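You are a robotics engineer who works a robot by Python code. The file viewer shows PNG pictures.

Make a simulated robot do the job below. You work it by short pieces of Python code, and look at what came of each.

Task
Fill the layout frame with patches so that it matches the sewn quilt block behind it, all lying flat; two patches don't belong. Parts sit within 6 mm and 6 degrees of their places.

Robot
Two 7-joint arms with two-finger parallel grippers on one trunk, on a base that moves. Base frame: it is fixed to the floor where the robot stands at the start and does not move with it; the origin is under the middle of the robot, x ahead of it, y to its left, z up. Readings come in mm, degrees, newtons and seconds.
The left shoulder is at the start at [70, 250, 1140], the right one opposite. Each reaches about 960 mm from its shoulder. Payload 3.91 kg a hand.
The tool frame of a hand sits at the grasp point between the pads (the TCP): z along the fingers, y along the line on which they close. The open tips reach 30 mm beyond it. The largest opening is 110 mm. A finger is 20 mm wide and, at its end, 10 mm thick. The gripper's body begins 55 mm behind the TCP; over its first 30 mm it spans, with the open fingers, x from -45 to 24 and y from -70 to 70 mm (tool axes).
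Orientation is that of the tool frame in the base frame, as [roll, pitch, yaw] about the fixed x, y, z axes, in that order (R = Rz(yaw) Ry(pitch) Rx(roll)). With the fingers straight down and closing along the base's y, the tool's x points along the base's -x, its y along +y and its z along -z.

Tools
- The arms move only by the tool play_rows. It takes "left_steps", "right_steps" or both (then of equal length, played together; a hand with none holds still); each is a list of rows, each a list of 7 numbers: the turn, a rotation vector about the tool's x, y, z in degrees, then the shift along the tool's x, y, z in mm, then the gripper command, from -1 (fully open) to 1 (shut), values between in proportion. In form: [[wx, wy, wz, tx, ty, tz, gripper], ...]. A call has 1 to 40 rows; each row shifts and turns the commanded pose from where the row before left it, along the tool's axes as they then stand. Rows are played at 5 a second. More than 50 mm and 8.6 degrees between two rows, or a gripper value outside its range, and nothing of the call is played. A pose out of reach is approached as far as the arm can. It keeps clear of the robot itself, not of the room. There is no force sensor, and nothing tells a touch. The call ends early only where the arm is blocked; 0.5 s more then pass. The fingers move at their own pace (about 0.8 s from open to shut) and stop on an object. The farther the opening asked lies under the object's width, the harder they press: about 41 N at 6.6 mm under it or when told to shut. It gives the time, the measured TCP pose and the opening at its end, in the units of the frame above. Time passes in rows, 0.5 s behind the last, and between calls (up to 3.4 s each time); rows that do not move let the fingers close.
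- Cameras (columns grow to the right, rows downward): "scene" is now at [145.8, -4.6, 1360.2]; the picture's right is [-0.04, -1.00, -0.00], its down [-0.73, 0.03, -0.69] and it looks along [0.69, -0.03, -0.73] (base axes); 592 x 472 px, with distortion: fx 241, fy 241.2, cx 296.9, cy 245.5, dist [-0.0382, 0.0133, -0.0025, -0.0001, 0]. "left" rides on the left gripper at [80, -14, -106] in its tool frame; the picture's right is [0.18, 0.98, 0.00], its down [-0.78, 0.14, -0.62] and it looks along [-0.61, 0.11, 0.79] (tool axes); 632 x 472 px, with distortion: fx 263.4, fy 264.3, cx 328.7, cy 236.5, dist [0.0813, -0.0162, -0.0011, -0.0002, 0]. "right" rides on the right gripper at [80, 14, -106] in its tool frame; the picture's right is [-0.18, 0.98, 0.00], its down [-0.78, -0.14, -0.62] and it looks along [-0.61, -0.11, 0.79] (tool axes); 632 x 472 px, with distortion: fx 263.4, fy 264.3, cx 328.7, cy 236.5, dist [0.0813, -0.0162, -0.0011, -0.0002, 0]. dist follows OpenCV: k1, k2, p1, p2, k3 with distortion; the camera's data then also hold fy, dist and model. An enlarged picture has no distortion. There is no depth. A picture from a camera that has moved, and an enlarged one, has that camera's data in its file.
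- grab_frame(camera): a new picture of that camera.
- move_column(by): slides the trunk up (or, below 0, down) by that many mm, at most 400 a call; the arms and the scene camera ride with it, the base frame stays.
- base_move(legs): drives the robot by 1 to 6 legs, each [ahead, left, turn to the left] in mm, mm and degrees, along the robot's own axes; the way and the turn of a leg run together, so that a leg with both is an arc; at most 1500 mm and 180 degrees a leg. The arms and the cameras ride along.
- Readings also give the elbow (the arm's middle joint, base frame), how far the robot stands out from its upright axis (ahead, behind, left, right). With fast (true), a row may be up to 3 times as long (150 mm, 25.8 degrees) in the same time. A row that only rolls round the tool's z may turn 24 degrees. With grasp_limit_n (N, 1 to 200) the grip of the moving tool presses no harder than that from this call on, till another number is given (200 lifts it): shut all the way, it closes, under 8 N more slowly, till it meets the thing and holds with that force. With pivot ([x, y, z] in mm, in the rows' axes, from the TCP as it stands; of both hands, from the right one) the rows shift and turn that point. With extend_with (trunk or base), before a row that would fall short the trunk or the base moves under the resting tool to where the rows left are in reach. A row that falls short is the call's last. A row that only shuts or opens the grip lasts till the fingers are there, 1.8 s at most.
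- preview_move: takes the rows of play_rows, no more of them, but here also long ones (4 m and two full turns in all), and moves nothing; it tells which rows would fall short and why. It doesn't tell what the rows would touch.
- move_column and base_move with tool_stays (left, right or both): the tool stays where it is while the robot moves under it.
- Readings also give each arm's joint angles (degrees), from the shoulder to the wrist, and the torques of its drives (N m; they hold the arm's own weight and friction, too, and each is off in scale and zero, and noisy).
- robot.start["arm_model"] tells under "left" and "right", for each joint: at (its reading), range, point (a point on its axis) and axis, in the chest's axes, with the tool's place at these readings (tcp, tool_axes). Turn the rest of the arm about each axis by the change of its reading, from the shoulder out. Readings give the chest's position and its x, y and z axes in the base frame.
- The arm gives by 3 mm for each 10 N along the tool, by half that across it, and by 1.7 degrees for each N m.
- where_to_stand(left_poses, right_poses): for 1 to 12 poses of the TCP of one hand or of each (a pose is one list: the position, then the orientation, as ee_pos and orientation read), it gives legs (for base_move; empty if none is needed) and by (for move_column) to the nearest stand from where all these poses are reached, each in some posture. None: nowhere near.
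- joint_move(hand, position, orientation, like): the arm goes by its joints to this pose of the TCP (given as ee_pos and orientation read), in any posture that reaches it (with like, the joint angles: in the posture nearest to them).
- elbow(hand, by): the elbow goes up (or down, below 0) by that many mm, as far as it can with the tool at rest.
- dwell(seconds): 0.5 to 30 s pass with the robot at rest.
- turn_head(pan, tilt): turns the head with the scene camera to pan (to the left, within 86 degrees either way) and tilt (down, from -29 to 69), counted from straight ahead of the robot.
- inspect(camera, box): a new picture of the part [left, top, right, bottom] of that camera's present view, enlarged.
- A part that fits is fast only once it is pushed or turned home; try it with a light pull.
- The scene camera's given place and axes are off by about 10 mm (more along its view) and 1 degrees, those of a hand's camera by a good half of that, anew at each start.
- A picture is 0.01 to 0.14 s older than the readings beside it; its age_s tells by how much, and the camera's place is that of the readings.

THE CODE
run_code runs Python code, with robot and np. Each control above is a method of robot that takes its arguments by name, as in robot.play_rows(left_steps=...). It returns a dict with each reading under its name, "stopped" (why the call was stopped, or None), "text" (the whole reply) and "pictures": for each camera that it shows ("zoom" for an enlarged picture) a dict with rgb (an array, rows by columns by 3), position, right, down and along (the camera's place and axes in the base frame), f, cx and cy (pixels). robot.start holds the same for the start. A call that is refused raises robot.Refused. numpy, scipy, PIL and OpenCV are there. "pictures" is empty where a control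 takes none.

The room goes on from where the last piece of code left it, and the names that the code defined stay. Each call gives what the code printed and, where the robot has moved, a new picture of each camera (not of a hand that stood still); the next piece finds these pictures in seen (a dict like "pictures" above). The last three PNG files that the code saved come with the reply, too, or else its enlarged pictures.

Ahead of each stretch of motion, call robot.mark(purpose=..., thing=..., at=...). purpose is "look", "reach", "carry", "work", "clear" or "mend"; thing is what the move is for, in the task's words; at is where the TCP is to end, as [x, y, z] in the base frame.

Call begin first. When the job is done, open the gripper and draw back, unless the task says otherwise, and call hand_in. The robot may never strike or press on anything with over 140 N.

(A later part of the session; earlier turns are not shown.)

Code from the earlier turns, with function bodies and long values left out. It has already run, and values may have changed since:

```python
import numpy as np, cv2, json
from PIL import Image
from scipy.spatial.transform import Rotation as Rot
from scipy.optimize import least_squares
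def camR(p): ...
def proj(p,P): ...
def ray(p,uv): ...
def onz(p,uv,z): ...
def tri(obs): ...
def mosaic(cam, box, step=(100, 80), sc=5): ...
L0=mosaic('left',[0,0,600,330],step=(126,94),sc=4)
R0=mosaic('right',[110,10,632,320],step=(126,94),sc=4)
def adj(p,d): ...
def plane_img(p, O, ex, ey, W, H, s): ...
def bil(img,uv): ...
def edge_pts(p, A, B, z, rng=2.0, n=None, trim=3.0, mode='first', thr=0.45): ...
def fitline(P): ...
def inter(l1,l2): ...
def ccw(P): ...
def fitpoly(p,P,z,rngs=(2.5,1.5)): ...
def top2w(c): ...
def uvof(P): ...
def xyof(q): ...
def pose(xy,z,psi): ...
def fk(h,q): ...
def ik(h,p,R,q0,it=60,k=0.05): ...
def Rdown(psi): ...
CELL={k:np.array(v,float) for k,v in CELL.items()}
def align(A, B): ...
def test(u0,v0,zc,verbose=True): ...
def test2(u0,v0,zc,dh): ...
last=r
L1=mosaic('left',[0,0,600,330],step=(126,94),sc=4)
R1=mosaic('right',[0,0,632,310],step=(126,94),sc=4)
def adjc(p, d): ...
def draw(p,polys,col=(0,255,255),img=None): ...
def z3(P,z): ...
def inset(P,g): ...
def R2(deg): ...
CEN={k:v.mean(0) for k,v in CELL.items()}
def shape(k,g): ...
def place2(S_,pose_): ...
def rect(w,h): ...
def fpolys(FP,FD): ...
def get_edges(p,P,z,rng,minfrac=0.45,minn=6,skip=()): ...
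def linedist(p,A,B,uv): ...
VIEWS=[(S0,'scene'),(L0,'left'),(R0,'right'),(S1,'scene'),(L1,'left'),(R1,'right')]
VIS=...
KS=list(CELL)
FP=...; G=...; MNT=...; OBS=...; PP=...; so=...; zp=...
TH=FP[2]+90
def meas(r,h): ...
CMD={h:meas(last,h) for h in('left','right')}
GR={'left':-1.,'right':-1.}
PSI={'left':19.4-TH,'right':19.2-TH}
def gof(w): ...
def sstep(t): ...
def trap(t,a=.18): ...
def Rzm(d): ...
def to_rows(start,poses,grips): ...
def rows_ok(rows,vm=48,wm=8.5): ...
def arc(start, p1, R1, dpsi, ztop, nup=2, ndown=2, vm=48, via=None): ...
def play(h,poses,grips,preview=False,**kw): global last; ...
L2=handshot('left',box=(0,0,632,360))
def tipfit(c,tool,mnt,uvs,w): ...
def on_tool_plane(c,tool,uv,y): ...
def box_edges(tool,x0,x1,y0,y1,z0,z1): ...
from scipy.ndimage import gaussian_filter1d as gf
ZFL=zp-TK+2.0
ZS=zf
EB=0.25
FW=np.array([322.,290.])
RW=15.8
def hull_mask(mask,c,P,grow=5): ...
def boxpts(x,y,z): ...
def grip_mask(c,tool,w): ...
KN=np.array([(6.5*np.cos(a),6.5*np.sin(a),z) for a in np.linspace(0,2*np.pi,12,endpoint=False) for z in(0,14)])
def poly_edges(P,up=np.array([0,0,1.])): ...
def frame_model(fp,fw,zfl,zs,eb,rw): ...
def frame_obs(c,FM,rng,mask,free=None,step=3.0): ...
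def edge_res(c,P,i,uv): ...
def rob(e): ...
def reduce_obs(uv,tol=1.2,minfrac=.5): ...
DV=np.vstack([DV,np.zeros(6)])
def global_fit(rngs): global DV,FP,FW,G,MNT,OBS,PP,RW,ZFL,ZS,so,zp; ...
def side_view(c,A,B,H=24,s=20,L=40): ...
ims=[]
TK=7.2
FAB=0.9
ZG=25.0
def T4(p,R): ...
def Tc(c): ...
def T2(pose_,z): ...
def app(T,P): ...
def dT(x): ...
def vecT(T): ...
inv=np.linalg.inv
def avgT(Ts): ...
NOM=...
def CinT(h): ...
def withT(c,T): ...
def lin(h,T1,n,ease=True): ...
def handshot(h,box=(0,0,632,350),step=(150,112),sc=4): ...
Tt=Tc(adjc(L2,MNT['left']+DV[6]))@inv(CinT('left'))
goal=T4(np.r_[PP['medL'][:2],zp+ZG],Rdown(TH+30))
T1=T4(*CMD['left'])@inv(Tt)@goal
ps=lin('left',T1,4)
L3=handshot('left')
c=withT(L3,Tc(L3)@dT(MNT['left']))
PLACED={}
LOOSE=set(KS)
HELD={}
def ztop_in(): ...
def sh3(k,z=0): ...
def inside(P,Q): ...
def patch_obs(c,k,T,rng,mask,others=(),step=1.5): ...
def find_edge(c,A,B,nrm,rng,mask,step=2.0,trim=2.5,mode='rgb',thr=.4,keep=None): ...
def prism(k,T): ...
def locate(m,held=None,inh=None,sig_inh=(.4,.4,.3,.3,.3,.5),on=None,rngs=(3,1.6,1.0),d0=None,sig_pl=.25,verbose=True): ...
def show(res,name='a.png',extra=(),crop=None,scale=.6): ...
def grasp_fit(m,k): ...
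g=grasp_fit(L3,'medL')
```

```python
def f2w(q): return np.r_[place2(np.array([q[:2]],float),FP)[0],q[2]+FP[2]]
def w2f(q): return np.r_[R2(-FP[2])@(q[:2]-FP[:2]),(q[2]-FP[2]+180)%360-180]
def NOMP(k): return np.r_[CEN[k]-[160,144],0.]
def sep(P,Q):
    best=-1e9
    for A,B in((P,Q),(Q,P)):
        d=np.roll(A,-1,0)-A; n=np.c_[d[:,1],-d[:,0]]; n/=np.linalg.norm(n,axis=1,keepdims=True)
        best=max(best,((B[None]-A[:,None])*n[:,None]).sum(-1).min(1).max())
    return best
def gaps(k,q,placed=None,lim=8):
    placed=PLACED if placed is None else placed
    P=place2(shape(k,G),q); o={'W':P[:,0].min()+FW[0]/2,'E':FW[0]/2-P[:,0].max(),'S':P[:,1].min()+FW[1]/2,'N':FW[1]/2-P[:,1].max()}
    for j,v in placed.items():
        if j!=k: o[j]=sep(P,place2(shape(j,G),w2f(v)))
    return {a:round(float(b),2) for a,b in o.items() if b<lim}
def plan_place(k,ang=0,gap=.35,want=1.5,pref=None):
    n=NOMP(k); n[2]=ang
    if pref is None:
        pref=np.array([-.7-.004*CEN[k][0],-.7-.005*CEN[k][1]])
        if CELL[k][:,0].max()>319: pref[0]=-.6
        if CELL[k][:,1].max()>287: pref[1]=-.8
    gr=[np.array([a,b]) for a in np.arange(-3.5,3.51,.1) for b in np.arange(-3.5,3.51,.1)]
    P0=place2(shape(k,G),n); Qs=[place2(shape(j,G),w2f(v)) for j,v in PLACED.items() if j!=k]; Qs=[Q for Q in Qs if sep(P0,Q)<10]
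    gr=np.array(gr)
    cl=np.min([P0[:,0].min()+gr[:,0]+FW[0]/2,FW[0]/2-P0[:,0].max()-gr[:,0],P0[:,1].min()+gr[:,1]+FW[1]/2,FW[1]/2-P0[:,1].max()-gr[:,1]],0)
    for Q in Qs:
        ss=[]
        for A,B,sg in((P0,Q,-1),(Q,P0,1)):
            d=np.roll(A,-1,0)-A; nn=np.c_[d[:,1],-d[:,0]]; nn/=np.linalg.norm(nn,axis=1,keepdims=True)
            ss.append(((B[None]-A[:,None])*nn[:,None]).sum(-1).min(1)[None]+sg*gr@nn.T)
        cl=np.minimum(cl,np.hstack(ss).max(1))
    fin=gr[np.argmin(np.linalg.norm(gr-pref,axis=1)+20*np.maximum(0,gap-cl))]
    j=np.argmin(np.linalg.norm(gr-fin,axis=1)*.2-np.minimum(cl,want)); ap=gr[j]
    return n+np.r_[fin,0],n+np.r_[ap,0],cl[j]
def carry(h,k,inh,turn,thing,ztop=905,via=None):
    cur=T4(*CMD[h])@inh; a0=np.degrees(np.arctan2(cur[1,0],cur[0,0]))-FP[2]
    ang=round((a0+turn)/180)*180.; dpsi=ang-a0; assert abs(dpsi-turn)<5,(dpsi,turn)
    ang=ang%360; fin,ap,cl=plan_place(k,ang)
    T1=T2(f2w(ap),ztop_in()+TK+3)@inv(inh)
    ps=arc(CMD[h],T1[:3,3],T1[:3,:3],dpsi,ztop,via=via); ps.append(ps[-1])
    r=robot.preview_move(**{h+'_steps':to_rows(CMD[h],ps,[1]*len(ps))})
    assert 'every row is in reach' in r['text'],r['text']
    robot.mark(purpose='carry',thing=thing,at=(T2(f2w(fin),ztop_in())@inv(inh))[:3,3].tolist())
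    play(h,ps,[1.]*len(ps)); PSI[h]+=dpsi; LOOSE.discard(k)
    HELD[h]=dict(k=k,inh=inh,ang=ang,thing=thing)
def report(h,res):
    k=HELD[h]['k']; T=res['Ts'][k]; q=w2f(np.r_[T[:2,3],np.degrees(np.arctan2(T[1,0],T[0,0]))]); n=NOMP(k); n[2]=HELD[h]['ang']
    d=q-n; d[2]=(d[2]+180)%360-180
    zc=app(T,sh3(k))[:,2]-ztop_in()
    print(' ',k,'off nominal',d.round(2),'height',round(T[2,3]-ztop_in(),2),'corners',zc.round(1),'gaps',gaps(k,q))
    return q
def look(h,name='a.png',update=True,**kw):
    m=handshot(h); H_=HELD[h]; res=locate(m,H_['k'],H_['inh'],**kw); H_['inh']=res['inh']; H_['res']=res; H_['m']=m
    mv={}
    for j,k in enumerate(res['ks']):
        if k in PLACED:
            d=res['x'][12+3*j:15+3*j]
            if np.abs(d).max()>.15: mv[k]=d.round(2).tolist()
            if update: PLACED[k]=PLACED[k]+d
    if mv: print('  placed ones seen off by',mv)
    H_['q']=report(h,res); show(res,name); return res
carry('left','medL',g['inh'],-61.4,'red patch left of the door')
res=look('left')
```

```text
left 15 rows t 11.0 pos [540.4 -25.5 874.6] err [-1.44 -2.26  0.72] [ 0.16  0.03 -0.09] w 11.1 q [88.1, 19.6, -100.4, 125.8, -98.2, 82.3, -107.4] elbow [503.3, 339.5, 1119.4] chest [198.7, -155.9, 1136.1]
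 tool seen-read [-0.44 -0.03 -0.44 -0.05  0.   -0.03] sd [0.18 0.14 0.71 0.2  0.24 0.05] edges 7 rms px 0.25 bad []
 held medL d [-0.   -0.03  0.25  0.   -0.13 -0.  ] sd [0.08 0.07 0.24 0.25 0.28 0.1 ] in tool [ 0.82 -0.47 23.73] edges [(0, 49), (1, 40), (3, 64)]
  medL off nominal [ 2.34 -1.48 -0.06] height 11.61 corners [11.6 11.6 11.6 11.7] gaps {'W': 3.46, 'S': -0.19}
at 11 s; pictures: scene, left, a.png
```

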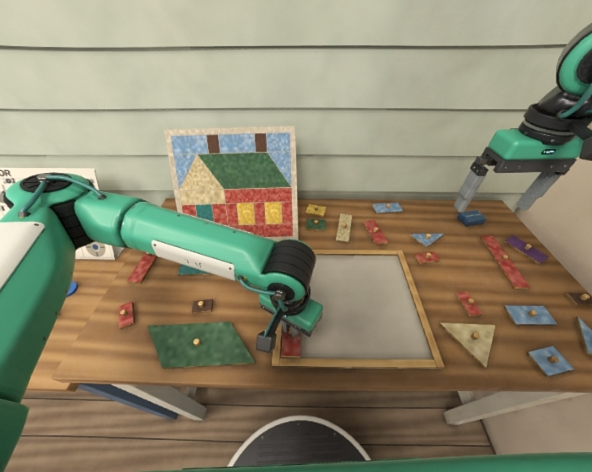

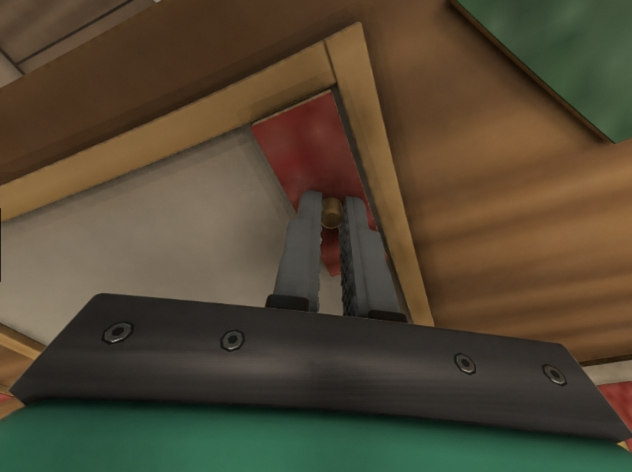

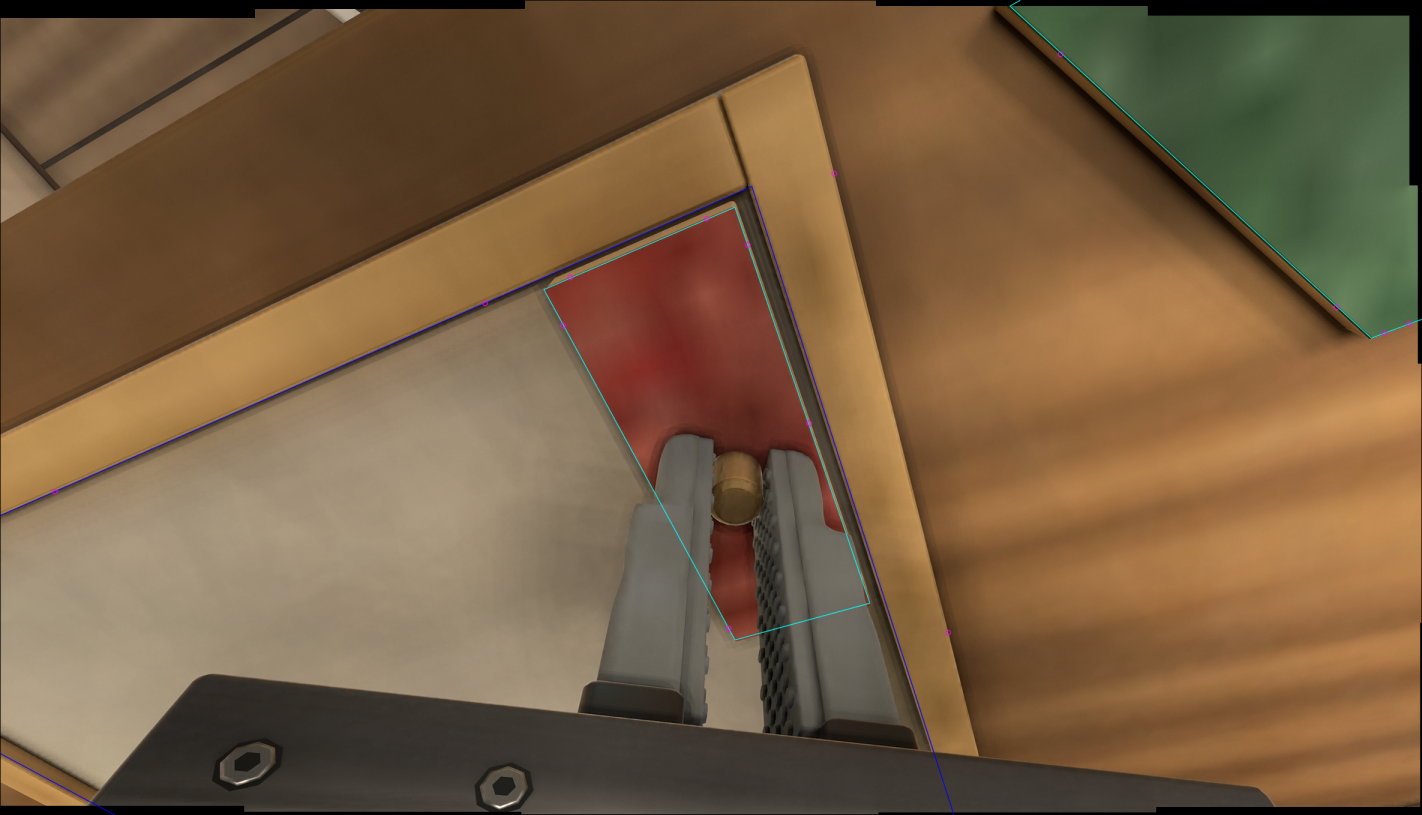

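```python
print(last['robot x, y, heading'],last['chest axes'])
def cmd_for(h,q,dz):
    H_=HELD[h]; res=H_['res']
    return T4(*CMD[h])@inv(res['Tt'])@T2(f2w(q),ztop_in()+dz)@inv(H_['inh'])
def tp(T): return (T[:3,3].copy(),T[:3,:3].copy())
fin,ap,cl=plan_place('medL',HELD['left']['ang'],want=2.5); print(fin-NOMP('medL'),ap-NOMP('medL'),cl)
ps=[tp(cmd_for('left',ap,dz)) for dz in(9.5,5,1.8,.8)]
play('left',ps,[1.]*4)
res=look('left')
print(last['robot x, y, heading'],last['chest axes'])
```

```text
[195.6, -154.6, 19.2] [[0.9443, 0.3291, -0.0035], [-0.3291, 0.9443, 0.0013], [0.0038, -0.0001, 1.0]]
[-0.8 -0.9  0. ] [1.4 1.2 0. ] 2.5036282823790543
left 4 rows t 11.9 pos [544.3 -23.5 863.2] err [ 0.14 -1.9   0.13] [ 0.23  0.01 -0.15] w 11.1 q [87.1, 19.9, -101.4, 125.2, -99.6, 81.6, -108.0] elbow [500.3, 339.3, 1114.5] chest [198.7, -155.9, 1136.1]
 tool seen-read [ 1.07  0.15  0.26  0.01 -0.02 -0.05] sd [0.13 0.11 0.68 0.22 0.24 0.04] edges 7 rms px 0.67 bad [('F', 'fi', 3, [2.3, -0.6])]
 held medL d [-0.08 -0.05  0.21 -0.01 -0.11  0.05] sd [0.08 0.07 0.23 0.25 0.28 0.1 ] in tool [ 0.9  -0.43 23.52] edges [(0, 49), (1, 53), (3, 65)]
  medL off nominal [0.51 1.58 0.01] height -0.28 corners [-0.3 -0.3 -0.2 -0.3] gaps {'W': 1.67, 'S': 2.88}
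[195.6, -154.6, 19.2] [[0.9443, 0.3291, -0.0035], [-0.3291, 0.9443, 0.0013], [0.0038, 0.0, 1.0]]
at 12 s; pictures: scene, left, a.png
```

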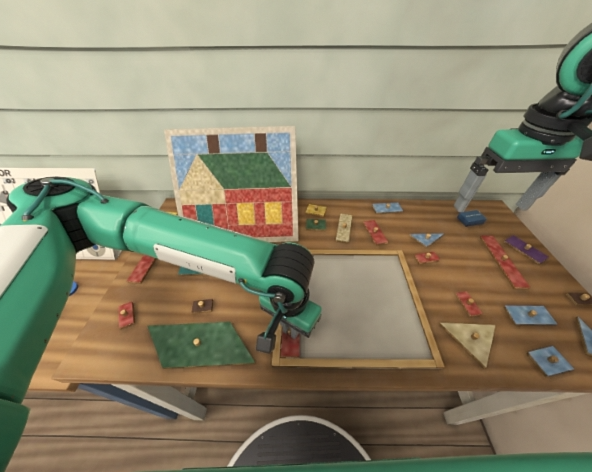

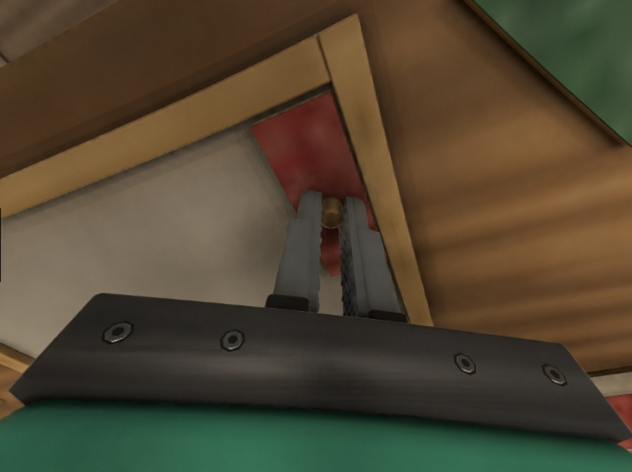

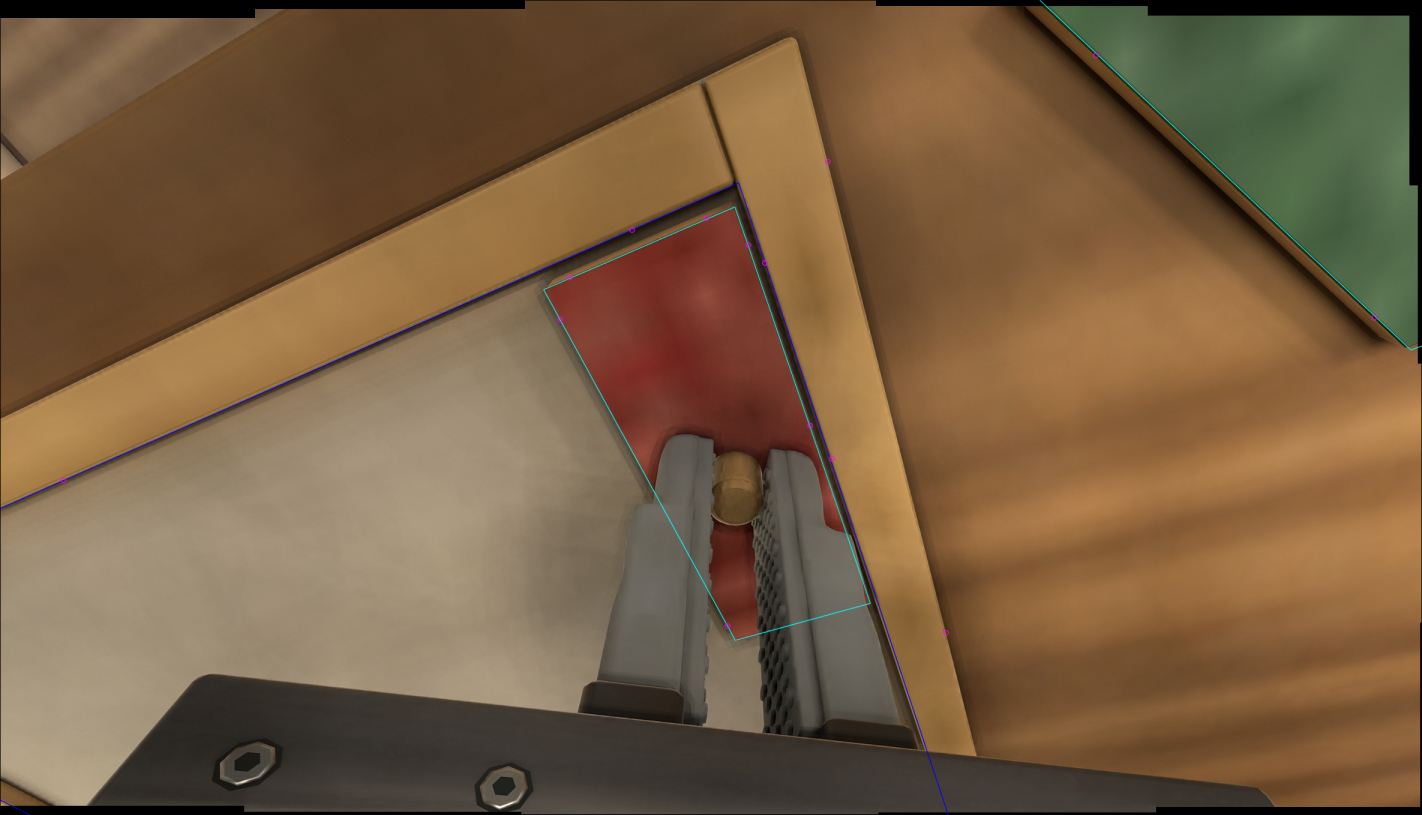

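```python
HELD['left']['inh0']=g['inh']
def look(h,name='a.png',update=True,**kw):
    m=handshot(h); H_=HELD[h]; res=locate(m,H_['k'],H_['inh0'],**kw); H_['inh']=res['inh']; H_['res']=res; H_['m']=m
    mv={}
    for j,k in enumerate(res['ks']):
        if k in PLACED:
            d=res['x'][12+3*j:15+3*j]
            if np.abs(d).max()>.2: mv[k]=d.round(2).tolist()
            if update: PLACED[k]=PLACED[k]+d
    if mv: print('  placed ones seen off by',mv)
    e=vecT(inv(T4(*CMD[h]))@res['Tt']); ew=np.r_[R2(-FP[2])@(res['Tt'][:2,3]-CMD[h][0][:2]),res['Tt'][2,3]-CMD[h][0][2]]
    print('  seen-cmd (frame axes)',ew.round(2),'yaw',round(-e[5],2))
    H_['q']=report(h,res); show(res,name); return res
fin,ap,cl=plan_place('medL',HELD['left']['ang'],gap=.1,pref=np.array([-1.2,-1.2])); print(fin-NOMP('medL'))
play('left',lin('left',cmd_for('left',fin,0.0),2),[1.]*2)
res=look('left')
```

```text
[-1.  -1.2  0. ]
left 2 rows t 12.5 pos [540.2 -22.6 863.8] err [-0.89 -1.64  0.45] [ 0.01 -0.11 -0.14] w 11.1 q [87.1, 20.1, -101.5, 125.7, -99.8, 81.6, -107.7] elbow [503.1, 342.1, 1112.3] chest [198.7, -156.0, 1136.1]
 tool seen-read [-0.13  0.12  0.04  0.01 -0.01 -0.02] sd [0.16 0.16 0.94 0.22 0.25 0.05] edges 6 rms px 0.32 bad []
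 held medL d [-0.01 -0.09  0.31 -0.09 -0.15  0.04] sd [0.08 0.07 0.24 0.26 0.28 0.1 ] in tool [ 0.87 -0.49 23.67] edges [(0, 49), (1, 52), (3, 43)]
  seen-cmd (frame axes) [ 1.29 -1.14  0.41] yaw -0.13
  medL off nominal [-0.72 -1.09 -0.03] height 0.38 corners [0.4 0.5 0.4 0.3] gaps {'W': 0.42, 'S': 0.2}
at 12 s; pictures: scene, a.png
```

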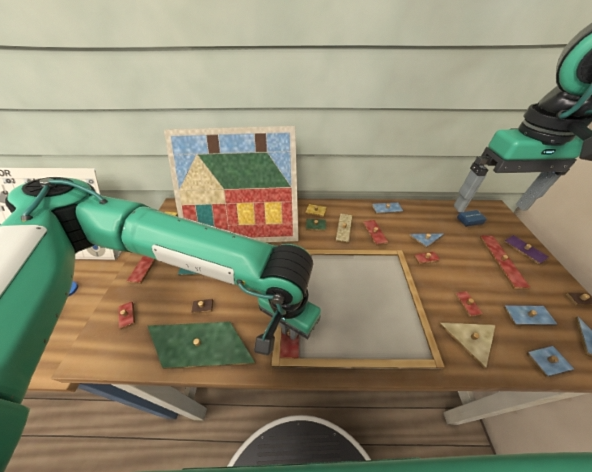

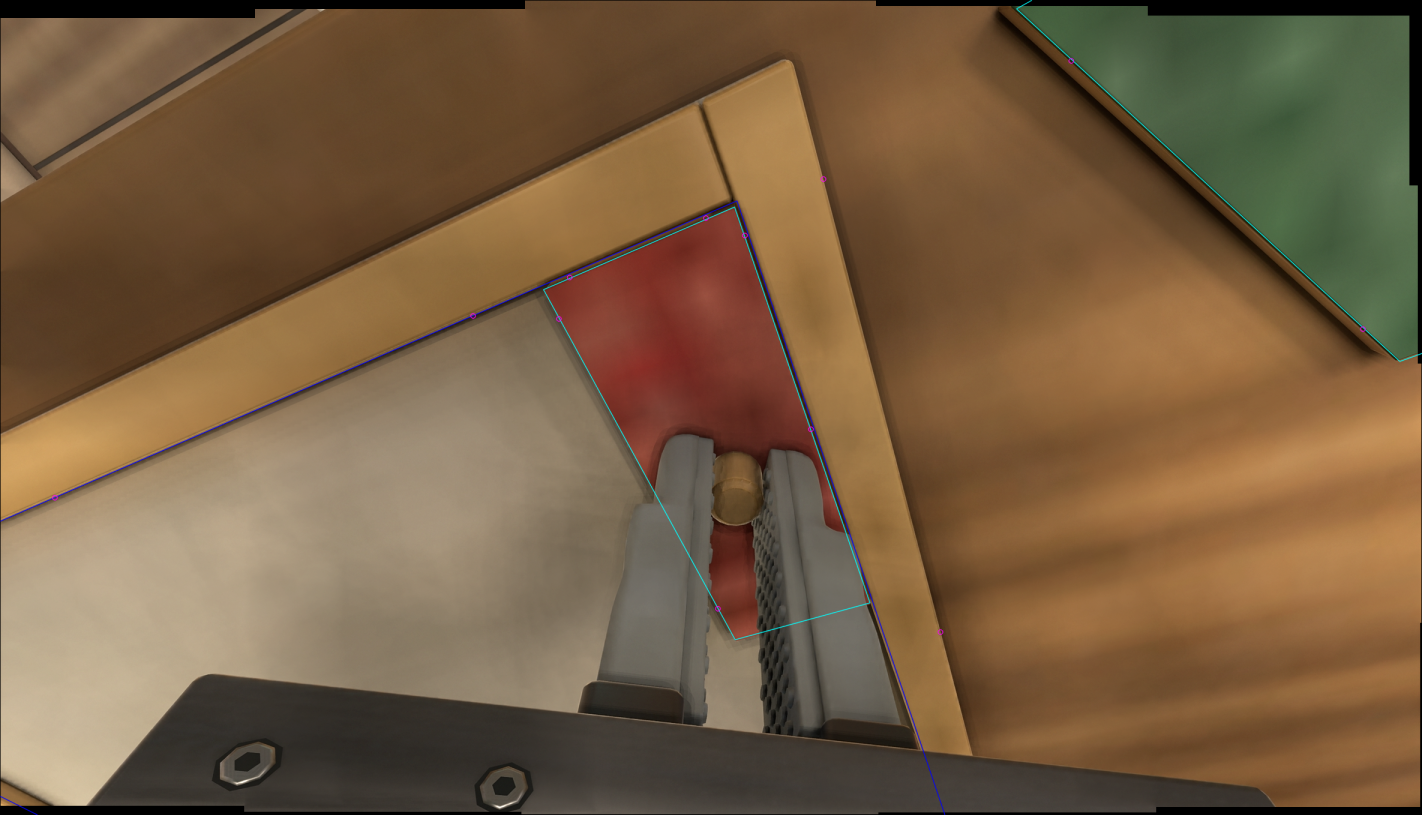

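```python
OPEN=26.
def release_and_reach(h,k,psi,thing,close=True,hover=0.,ztop=900,via=None,lean=None,zg=24.3,pre=None):
    H_=HELD.pop(h,None); start=CMD[h]
    R1=Rdown(TH+psi) if lean is None else lean@Rdown(TH+psi)
    p1=np.r_[PP[k][:2],zp+7]-R1[:,2]*(zg-7+hover)
    high=start[0][2]>ztop+20
    ps=arc(start,p1,R1,psi-PSI[h],None if high else ztop,nup=0 if (high or not H_) else 2,ndown=3,via=via)
    gs=[gof(OPEN)]*len(ps)
    if GR[h]<0: gs=list(np.interp(np.arange(len(ps)),[0,5],[-.7,gof(OPEN)]))
    r=robot.preview_move(**{h+'_steps':to_rows(start,ps,gs)})
    if 'every row is in reach' not in r['text']:
        if H_: HELD[h]=H_
        raise RuntimeError(r['text'])
    if H_:
        PLACED[H_['k']]=f2w(H_['q'])
        robot.mark(purpose='clear',thing=H_['thing'],at=ps[1][0].tolist())
        play(h,[start]+ps[:2],[gof(OPEN)]*3); ps=ps[2:]; gs=gs[2:]
    robot.mark(purpose='reach',thing=thing,at=p1.tolist())
    if close: ps=ps+[ps[-1]]*2; gs=gs+[gs[-1],1.]
    play(h,ps,gs,grasp_limit_n=15); PSI[h]=psi
def grasped(h,k,name='b.png'):
    m=handshot(h); g=grasp_fit(m,k); g['m']=m; show(g,name,scale=.45); return g
def carry(h,k,inh,turn,thing,ztop=903,via=None,**kw):
    cur=T4(*CMD[h])@inh; a0=np.degrees(np.arctan2(cur[1,0],cur[0,0]))-FP[2]
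    ang=round((a0+turn)/180)*180.; dpsi=ang-a0; assert abs(dpsi-turn)<5,(dpsi,turn)
    ang=ang%360; fin,ap,cl=plan_place(k,ang,want=2.0,**kw)
    T1=T2(f2w(ap),ztop_in()+TK+2.5)@inv(inh)
    ps=arc(CMD[h],T1[:3,3],T1[:3,:3],dpsi,ztop,via=via,ndown=3)
    r=robot.preview_move(**{h+'_steps':to_rows(CMD[h],ps,[1]*len(ps))})
    assert 'every row is in reach' in r['text'],r['text']
    robot.mark(purpose='carry',thing=thing,at=(T2(f2w(fin),ztop_in())@inv(inh))[:3,3].tolist())
    play(h,ps,[1.]*len(ps)); PSI[h]+=dpsi; LOOSE.discard(k)
    HELD[h]=dict(k=k,inh=inh,inh0=inh,ang=ang,thing=thing)
release_and_reach('left','teal',-25,'teal door patch')
g=grasped('left','teal')
```

```text
left 3 rows t 13.7 pos [541.  -22.1 885.4] err [-0.09 -1.14 -0.18] [ 0.04 -0.02 -0.14] w 26.5 q [88.9, 20.4, -99.4, 126.4, -96.9, 82.9, -107.8] elbow [498.6, 340.5, 1125.3] chest [198.5, -156.0, 1136.1]
left 14 rows t 17.9 pos [646.1 278.8 858.8] err [-0.38 -2.1  -0.12] [ 0.03  0.2  -0.03] w 11.2 q [87.1, 50.5, -100.2, 104.3, -95.0, 78.5, -153.7] elbow [335.3, 472.4, 1127.7] chest [199.1, -153.6, 1142.9]
 tool seen-read [ 0.19  0.41  0.61 -0.09 -0.06  0.04] sd [1.14 0.73 0.16 0.08 0.17 0.25] edges 7 rms px 0.3 bad []
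 held teal d [ 0.72 -0.03  0.61  0.06 -0.1  -0.  ] sd [0.09 0.06 0.13 0.12 0.16 0.09] in tool [ 0.52 -0.31 23.57] edges [(0, 59), (1, 129), (2, 59), (3, 40)]
at 18 s; pictures: scene, left, b.png
```

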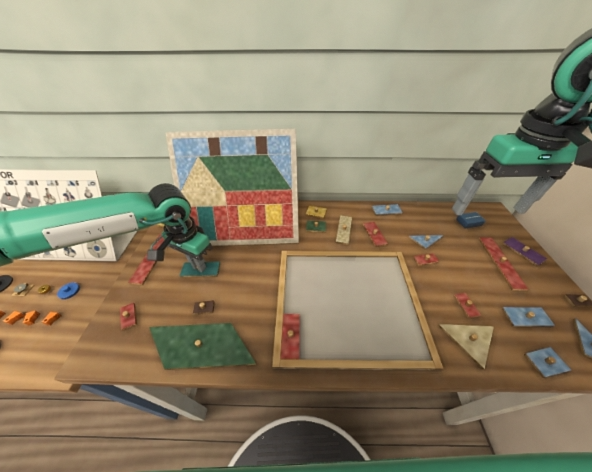

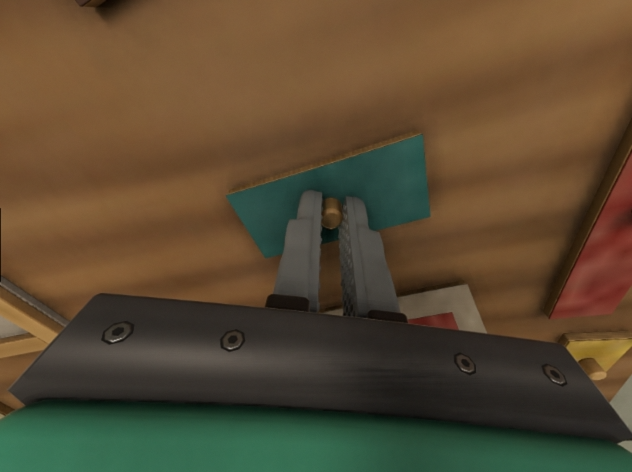

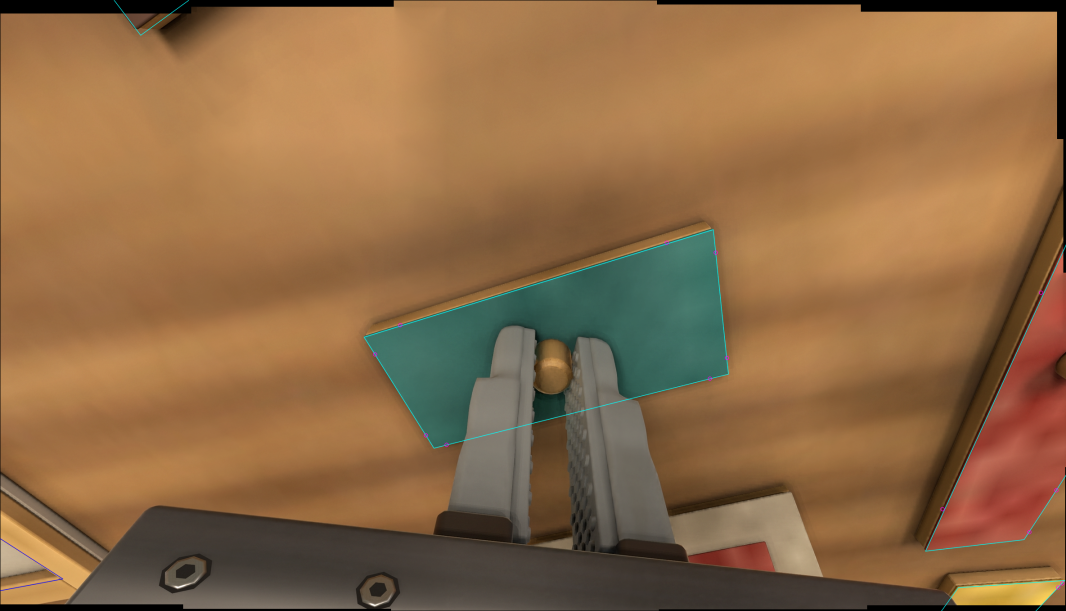

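```python
carry('left','teal',g['inh'],87.2,'teal door patch')
res=look('left')
```

```text
left 18 rows t 22.1 pos [552.9 -66.7 873.2] err [-0.69 -1.54  0.23] [-0.16  0.03 -0.23] w 11.2 q [86.3, 13.3, -99.5, 121.0, -98.4, 82.7, -12.6] elbow [525.3, 298.6, 1113.4] chest [199.6, -157.0, 1140.1]
 tool seen-read [ 0.2   0.48  1.31 -0.02 -0.06 -0.  ] sd [0.62 0.51 0.66 0.21 0.23 0.08] edges 9 rms px 0.51 bad []
 held teal d [ 0.01  0.01  0.07  0.04 -0.14  0.04] sd [0.09 0.07 0.12 0.19 0.19 0.11] in tool [ 0.52 -0.33 23.5 ] edges [(0, 59), (1, 129), (2, 59), (3, 41)]
  seen-cmd (frame axes) [ 1.24 -1.61 -1.08] yaw -0.23
  teal off nominal [ 1.88 -0.93 -0.19] height 8.69 corners [8.6 8.8 8.8 8.6] gaps {'S': 0.3, 'medL': 3.34}
at 22 s; pictures: scene, left, a.png
```

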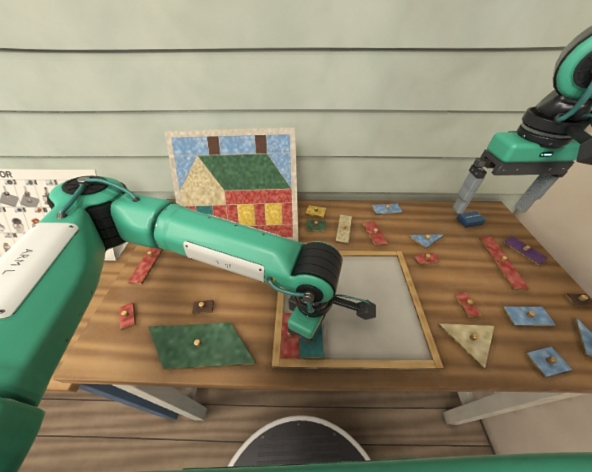

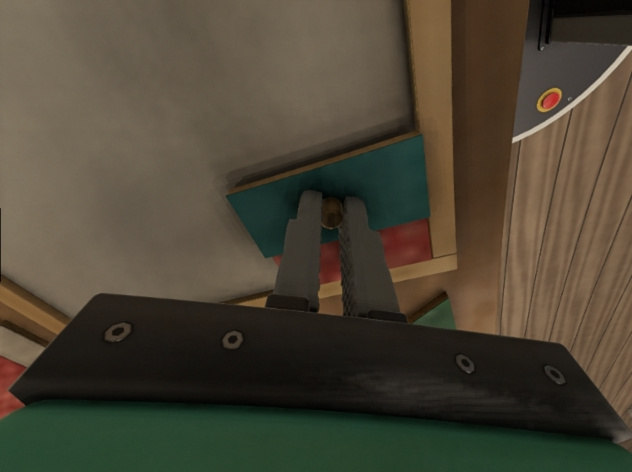

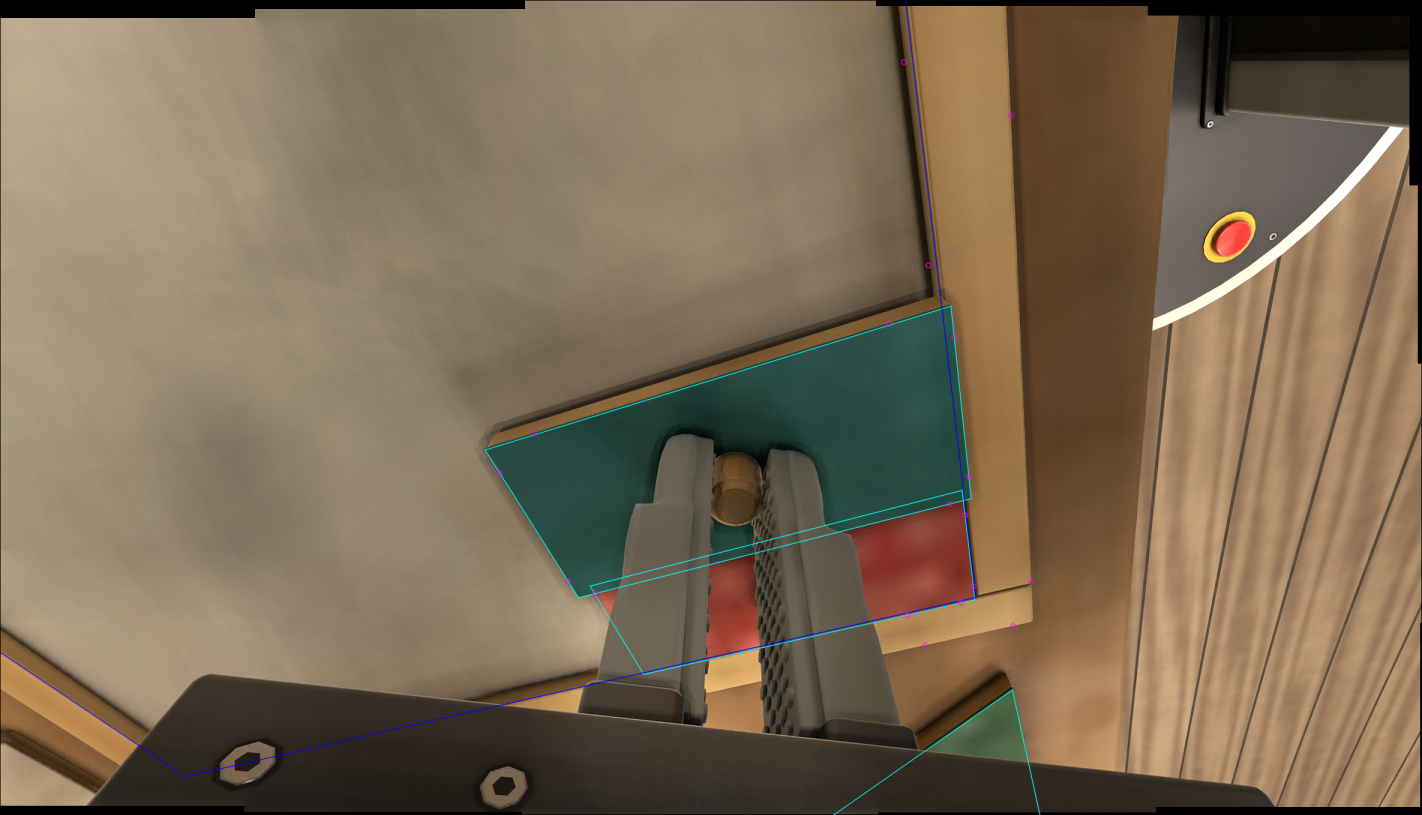

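```python
m=HELD['left']['m']; c=res['c']; FM=frame_model(FP,FW,ZFL,ZS,EB,RW)
gm=grip_mask(withT(m,T4(*m['tool'])@CinT('left')),m['tool'],m['w'])
im=cv2.convertScaleAbs(m['rgb'],alpha=1.4); im[gm>0]//=2
for k,i,uv in frame_obs(c,FM,2.0,gm,step=1.5):
    e=edge_res(c,FM[k],i,uv); print(k,i,len(uv),np.percentile(e,[10,30,50,70,90]).round(1))
    for u_ in uv: cv2.circle(im,tuple(int(round(v)) for v in u_),2,(255,0,255),-1)
Image.fromarray(cv2.resize(im,None,fx=.7,fy=.7,interpolation=cv2.INTER_AREA)).save('a.png')
```

```text
fb 0 53 [-8.3 -0.8 -0.4  7.1  7.8]
fo 0 98 [0.3 0.7 0.8 1.3 2. ]
fo 3 24 [-0.2 -0.2 -0.   0.   0.2]
at 22 s; pictures: a.png
```

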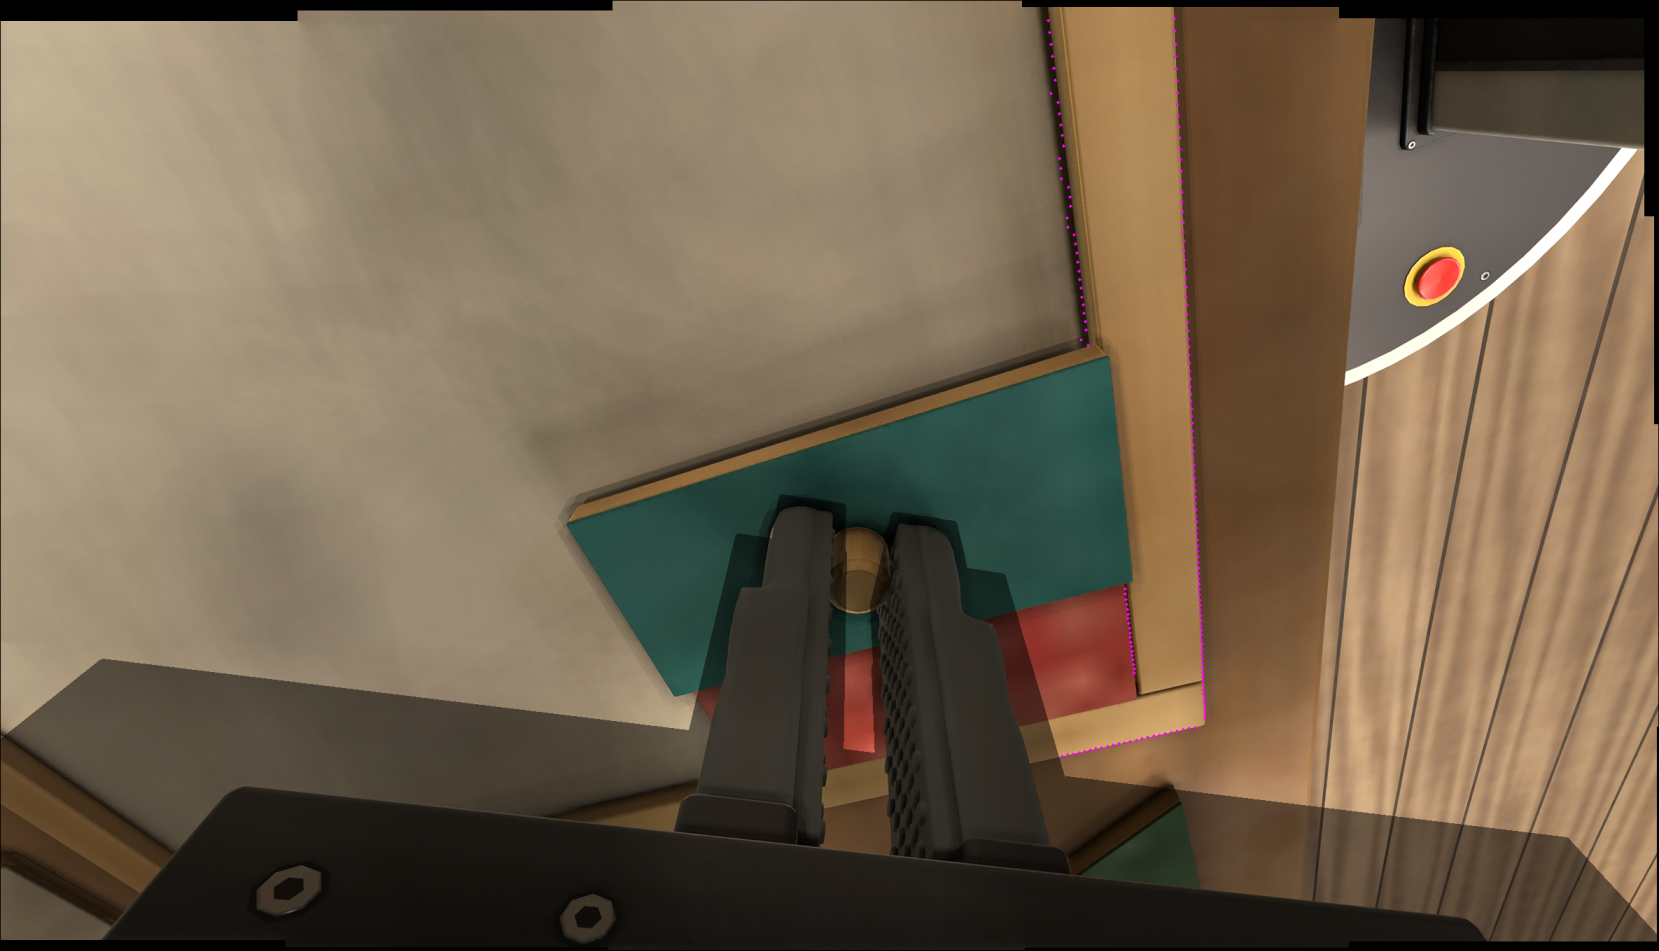

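```python
def on_x(c,tool,uv,x):
    p,R=tool; o=R.T@(c['position']-p); d=ray(c,np.array(uv,float))@R; return o+d*((x-o[0])/d[:,0])[:,None]
print(on_x(withT(m,T4(*m['tool'])@CinT('left')),m['tool'],np.array([(228,788),(1475,920)])/.7,24).round(1), on_x(withT(R0,T4(*R0['tool'])@CinT('right')),R0['tool'],[(330,1192),(1655,1045)],24).round(1))
def grip_mask(c,tool,w):
    m=np.zeros(c['rgb'].shape[:2],np.uint8); p,R=tool
    bs=[boxpts((-24,24),(-60,60),(-85,-63))]
    for s_ in(-1,1): bs+=[boxpts((-10.5,10.5),(s_*(w/2),s_*(w/2+10.5)),(0,23)),boxpts((-10.5,10.5),(s_*(w/2),s_*(w/2+16)),(-60,1)),boxpts((-12,12),(s_*(w/2),s_*(w/2+16.5)),(-70,-50))]
    for b in bs: hull_mask(m,c,p+b@R.T,4)
    return m
def frame_obs(c,FM,rng,mask,free=None,step=2.0,mask_in=None):
    out=[]; cp=c['position']; mask_in=mask if mask_in is None else mask_in
    for i,A,B,n in poly_edges(FM['fb']):
        fc=(cp-A)@n/(cp[2]-A[2]); A2,B2=FM['fi'][i],FM['fi'][(i+1)%4]
        if fc<-.7: out.append(('fb',i,find_edge(c,A,B,n,rng,mask_in,step,mode='chroma',thr=.6,keep=free)))
        if fc>.03: out.append(('fi',i,find_edge(c,A2,B2,-n,rng,mask,step,thr=.6)))
        elif fc<-.5: out.append(('fi',i,find_edge(c,A2,B2,-n,min(rng,2.),mask_in,step,thr=.85)))
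        A2,B2=FM['fo'][i],FM['fo'][(i+1)%4]; fc=(cp-A2)@n/(cp[2]-A[2])
        if fc<-.03: out.append(('fo',i,find_edge(c,A2,B2,n,rng,mask,step,thr=.6)))
    return [o for o in out if len(o[2])>=4]
im=cv2.convertScaleAbs(m['rgb'],alpha=1.4); gm=grip_mask(withT(m,T4(*m['tool'])@CinT('left')),m['tool'],m['w']); im[gm>0]//=2
for k,i,uv in frame_obs(c,FM,2.0,gm,step=1.5):
    e=edge_res(c,FM[k],i,uv); print(k,i,len(uv),np.percentile(e,[10,30,50,70,90]).round(1))
    for u_ in uv: cv2.circle(im,tuple(int(round(v)) for v in u_),2,(255,0,255),-1)
Image.fromarray(cv2.resize(im,None,fx=.5,fy=.5,interpolation=cv2.INTER_AREA)).save('a.png')
def global_fit(rngs,Gfix=None):
  global MNT,DV,zp,ZS,G,FP,FW,ZFL,RW,PP,OBS,so
  nv=len(VIEWS)
  for rng in rngs:
    OBS=[]
    for vi,(c,m) in enumerate(VIEWS):
        p=adjc(c,MNT[m]+DV[vi]); mask=grip_mask(adjc(c,MNT[m]),c['tool'],c['w']) if m!='scene' else None
        ob=[('F',*o) for o in frame_obs(p,frame_model(FP,FW,ZFL,ZS,EB,RW),rng,mask)]
        for k in VIS[vi]: ob+=patch_obs(p,k,T2(PP[k],zp),rng,mask)
        for k,lv,i,uv in ob:
            q=reduce_obs(uv,tol=.8 if vi<6 else 1.2)
            if q: OBS.append((vi,(k,lv),i,*q))
    def unpack(x):
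        y=x[18+6*nv:]
        return dict(zip(('scene','left','right'),x[:18].reshape(3,6))),x[18:18+6*nv].reshape(nv,6),y[0],y[1],y[2],y[3:6],y[6:8],y[8],y[9],dict(zip(KS,y[10:].reshape(-1,3)))
    def res(x):
        M,D,zp_,zs_,g,fp,fw,zfl,rw,pp=unpack(x)
        cs=[adjc(c,M[m]+D[i]) for i,(c,m) in enumerate(VIEWS)]
        Ps={}
        for k in KS: P=place2(shape(k,g),pp[k]); Ps[k,'top']=z3(P,zp_); Ps[k,'low']=z3(P,zp_-FAB)
        Ps.update({('F',a):b for a,b in frame_model(fp,fw,zfl,zs_,EB,rw).items()})
        r=[M['scene']/[6,6,9,.7,.7,.7],M['left']/[3,3,4,.4,.4,.4],M['right']/[3,3,4,.4,.4,.4],(D/[.6,.6,.6,.12,.12,.12]).ravel(),[0 if Gfix is None else (g-Gfix)/.005]]
        N={}
        for vi,k,i,uv,n in OBS:
            c=cs[vi]
            if (vi,k) not in N:
                a=(Ps[k]-c['position'])@np.array([c['right'],c['down'],c['along']]).T; nn=np.cross(a,np.roll(a,-1,0)); N[vi,k]=nn/np.hypot(nn[:,0],nn[:,1])[:,None]
            nn=N[vi,k][i]; r.append(((uv[:,0]-c['cx'])*nn[0]+(uv[:,1]-c['cy'])*nn[1]+c['f']*nn[2])/.7)
        return np.r_[np.concatenate(r[:5]),rob(np.concatenate(r[5:]))*1.4]
    x0=np.r_[MNT['scene'],MNT['left'],MNT['right'],DV.ravel(),zp,ZS,G,FP,FW,ZFL,RW,np.ravel([PP[k] for k in KS])]
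    so=least_squares(res,x0,max_nfev=20)
    MNT,DV,zp,ZS,G,FP,FW,ZFL,RW,PP=unpack(so.x)
    print(rng,len(OBS),np.sqrt(np.mean(so.fun**2)).round(2),'zp %.2f sil %.2f floor %.2f G %.3f rw %.2f'%(zp,ZS-zp,ZFL-zp,G,RW),FP.round(2),FW.round(2))
  print({k:v.round(2) for k,v in MNT.items()})
import copy
SAVE=copy.deepcopy((MNT,DV,zp,ZS,G,FP,FW,ZFL,RW,PP)); plf={k:w2f(v) for k,v in PLACED.items()}
global_fit((1.5,))
```

```text
[[ 24.  -54.7 -64.6]
 [ 24.   53.2 -64.4]] [[ 24.  -32.3 -63.4]
 [ 24.   53.8 -63.9]]
fo 0 98 [0.3 0.7 0.8 1.3 2. ]
fb 2 22 [1.8 1.8 1.8 1.9 1.9]
fi 2 18 [-1.7 -1.5 -1.5 -1.5 -1.4]
fo 2 14 [4.1 4.1 4.1 4.2 4.2]
fb 3 17 [-0.8 -0.7 -0.5 -0.5  1.8]
fi 3 30 [1.6 3.4 3.4 3.8 4. ]
fo 3 34 [-0.2 -0.   0.   0.2  0.9]
1.5 290 0.58 zp 835.25 sil 3.13 floor -2.17 G 0.489 rw 16.24 [ 667.51 -132.29  -73.92] [321.06 289.28]
{'scene': array([-7.75, -6.07,  0.06, -0.39, -0.21,  0.15]), 'left': array([-1.21,  1.38,  5.5 ,  0.35, -0.04,  0.23]), 'right': array([ 0.5 ,  0.31, -1.  , -0.09, -0.41,  0.17])}
at 22 s; pictures: a.png
```

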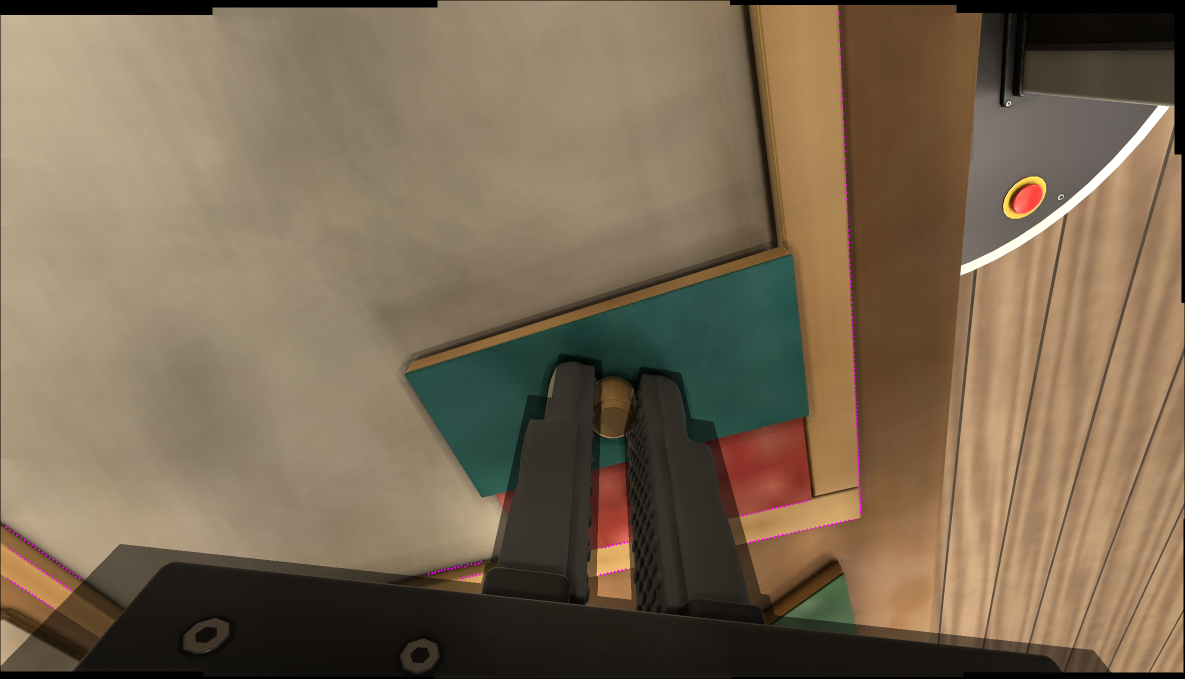

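```python
def fitG(res,k):
    O=[o for o in res['O'] if o[0]==k]; m=res['c']; Ti=inv(Tc(m)); T0=res['Ts'][k]
    def f(x):
        r=[x[3:5]/.15]
        for _,lv,i,uv,n in O:
            a=app(Ti@T0@dT(x[:6]),z3(shape(k,x[6]),-FAB if lv=='low' else 0)); nn=np.cross(a[i],a[(i+1)%len(a)]); nn/=np.hypot(nn[0],nn[1])
            r.append(((uv[:,0]-m['cx'])*nn[0]+(uv[:,1]-m['cy'])*nn[1]+m['f']*nn[2])/.5)
        return np.concatenate(r)
    o=least_squares(f,np.r_[np.zeros(6),.4]); print(k,o.x.round(2),np.sqrt(np.diag(inv(o.jac.T@o.jac)))[[2,6]].round(2),[(o_[1],o_[2]) for o_ in O])
fitG(g,'teal'); fitG(res,'teal')
r2=locate(L3,None,None,verbose=True); fitG(r2,'brownL')
r2=locate(dict(L2,h='left'),None,None,verbose=True); fitG(r2,'brownL')
for gg in(.35,.42): global_fit((1.5,),Gfix=gg)
```

```text
teal [ 0.35 -0.08  0.54 -0.02  0.04  0.    0.57] [0.3 0.1] [('top', 0), ('low', 1), ('top', 2), ('top', 3)]
teal [ 0.23 -0.04  0.35 -0.03  0.04  0.01  0.5 ] [0.3 0.1] [('top', 0), ('low', 1), ('top', 2), ('top', 3)]
 tool seen-read [-0.17  0.17 -0.2  -0.05  0.03 -0.06] sd [0.35 0.28 0.23 0.06 0.13 0.05] edges 11 rms px 1.09 bad [('F', 'fo', 2, [3.3, 3.0])]
brownL [ 0.14  0.29  0.19  0.01 -0.    0.07  0.67] [1.61 0.22] [('top', 0), ('low', 1), ('low', 2), ('top', 3)]
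 tool seen-read [-0.03  0.95 -0.55 -0.09  0.   -0.04] sd [0.34 0.27 0.25 0.04 0.14 0.05] edges 14 rms px 0.71 bad []
brownL [ 0.03 -0.08 -0.12  0.01 -0.    0.11  0.64] [1.93 0.22] [('top', 0), ('low', 1), ('low', 2), ('top', 3)]
1.5 290 0.62 zp 834.24 sil 3.14 floor -2.12 G 0.354 rw 16.29 [ 667.5  -133.21  -73.94] [321.95 290.03]
{'scene': array([-7.51, -5.5 , -1.07, -0.39, -0.18,  0.16]), 'left': array([-1.18,  1.19,  5.49,  0.36, -0.06,  0.24]), 'right': array([-0.84,  0.17, -1.47, -0.08, -0.45,  0.18])}
1.5 290 0.6 zp 834.77 sil 3.13 floor -2.13 G 0.422 rw 16.28 [ 667.54 -132.72  -73.93] [321.45 289.65]
{'scene': array([-7.62, -5.79, -0.44, -0.38, -0.2 ,  0.16]), 'left': array([-1.25,  1.3 ,  5.52,  0.35, -0.05,  0.24]), 'right': array([-0.05,  0.24, -1.26, -0.09, -0.44,  0.18])}
at 22 s; pictures: none, as the robot has not moved
```

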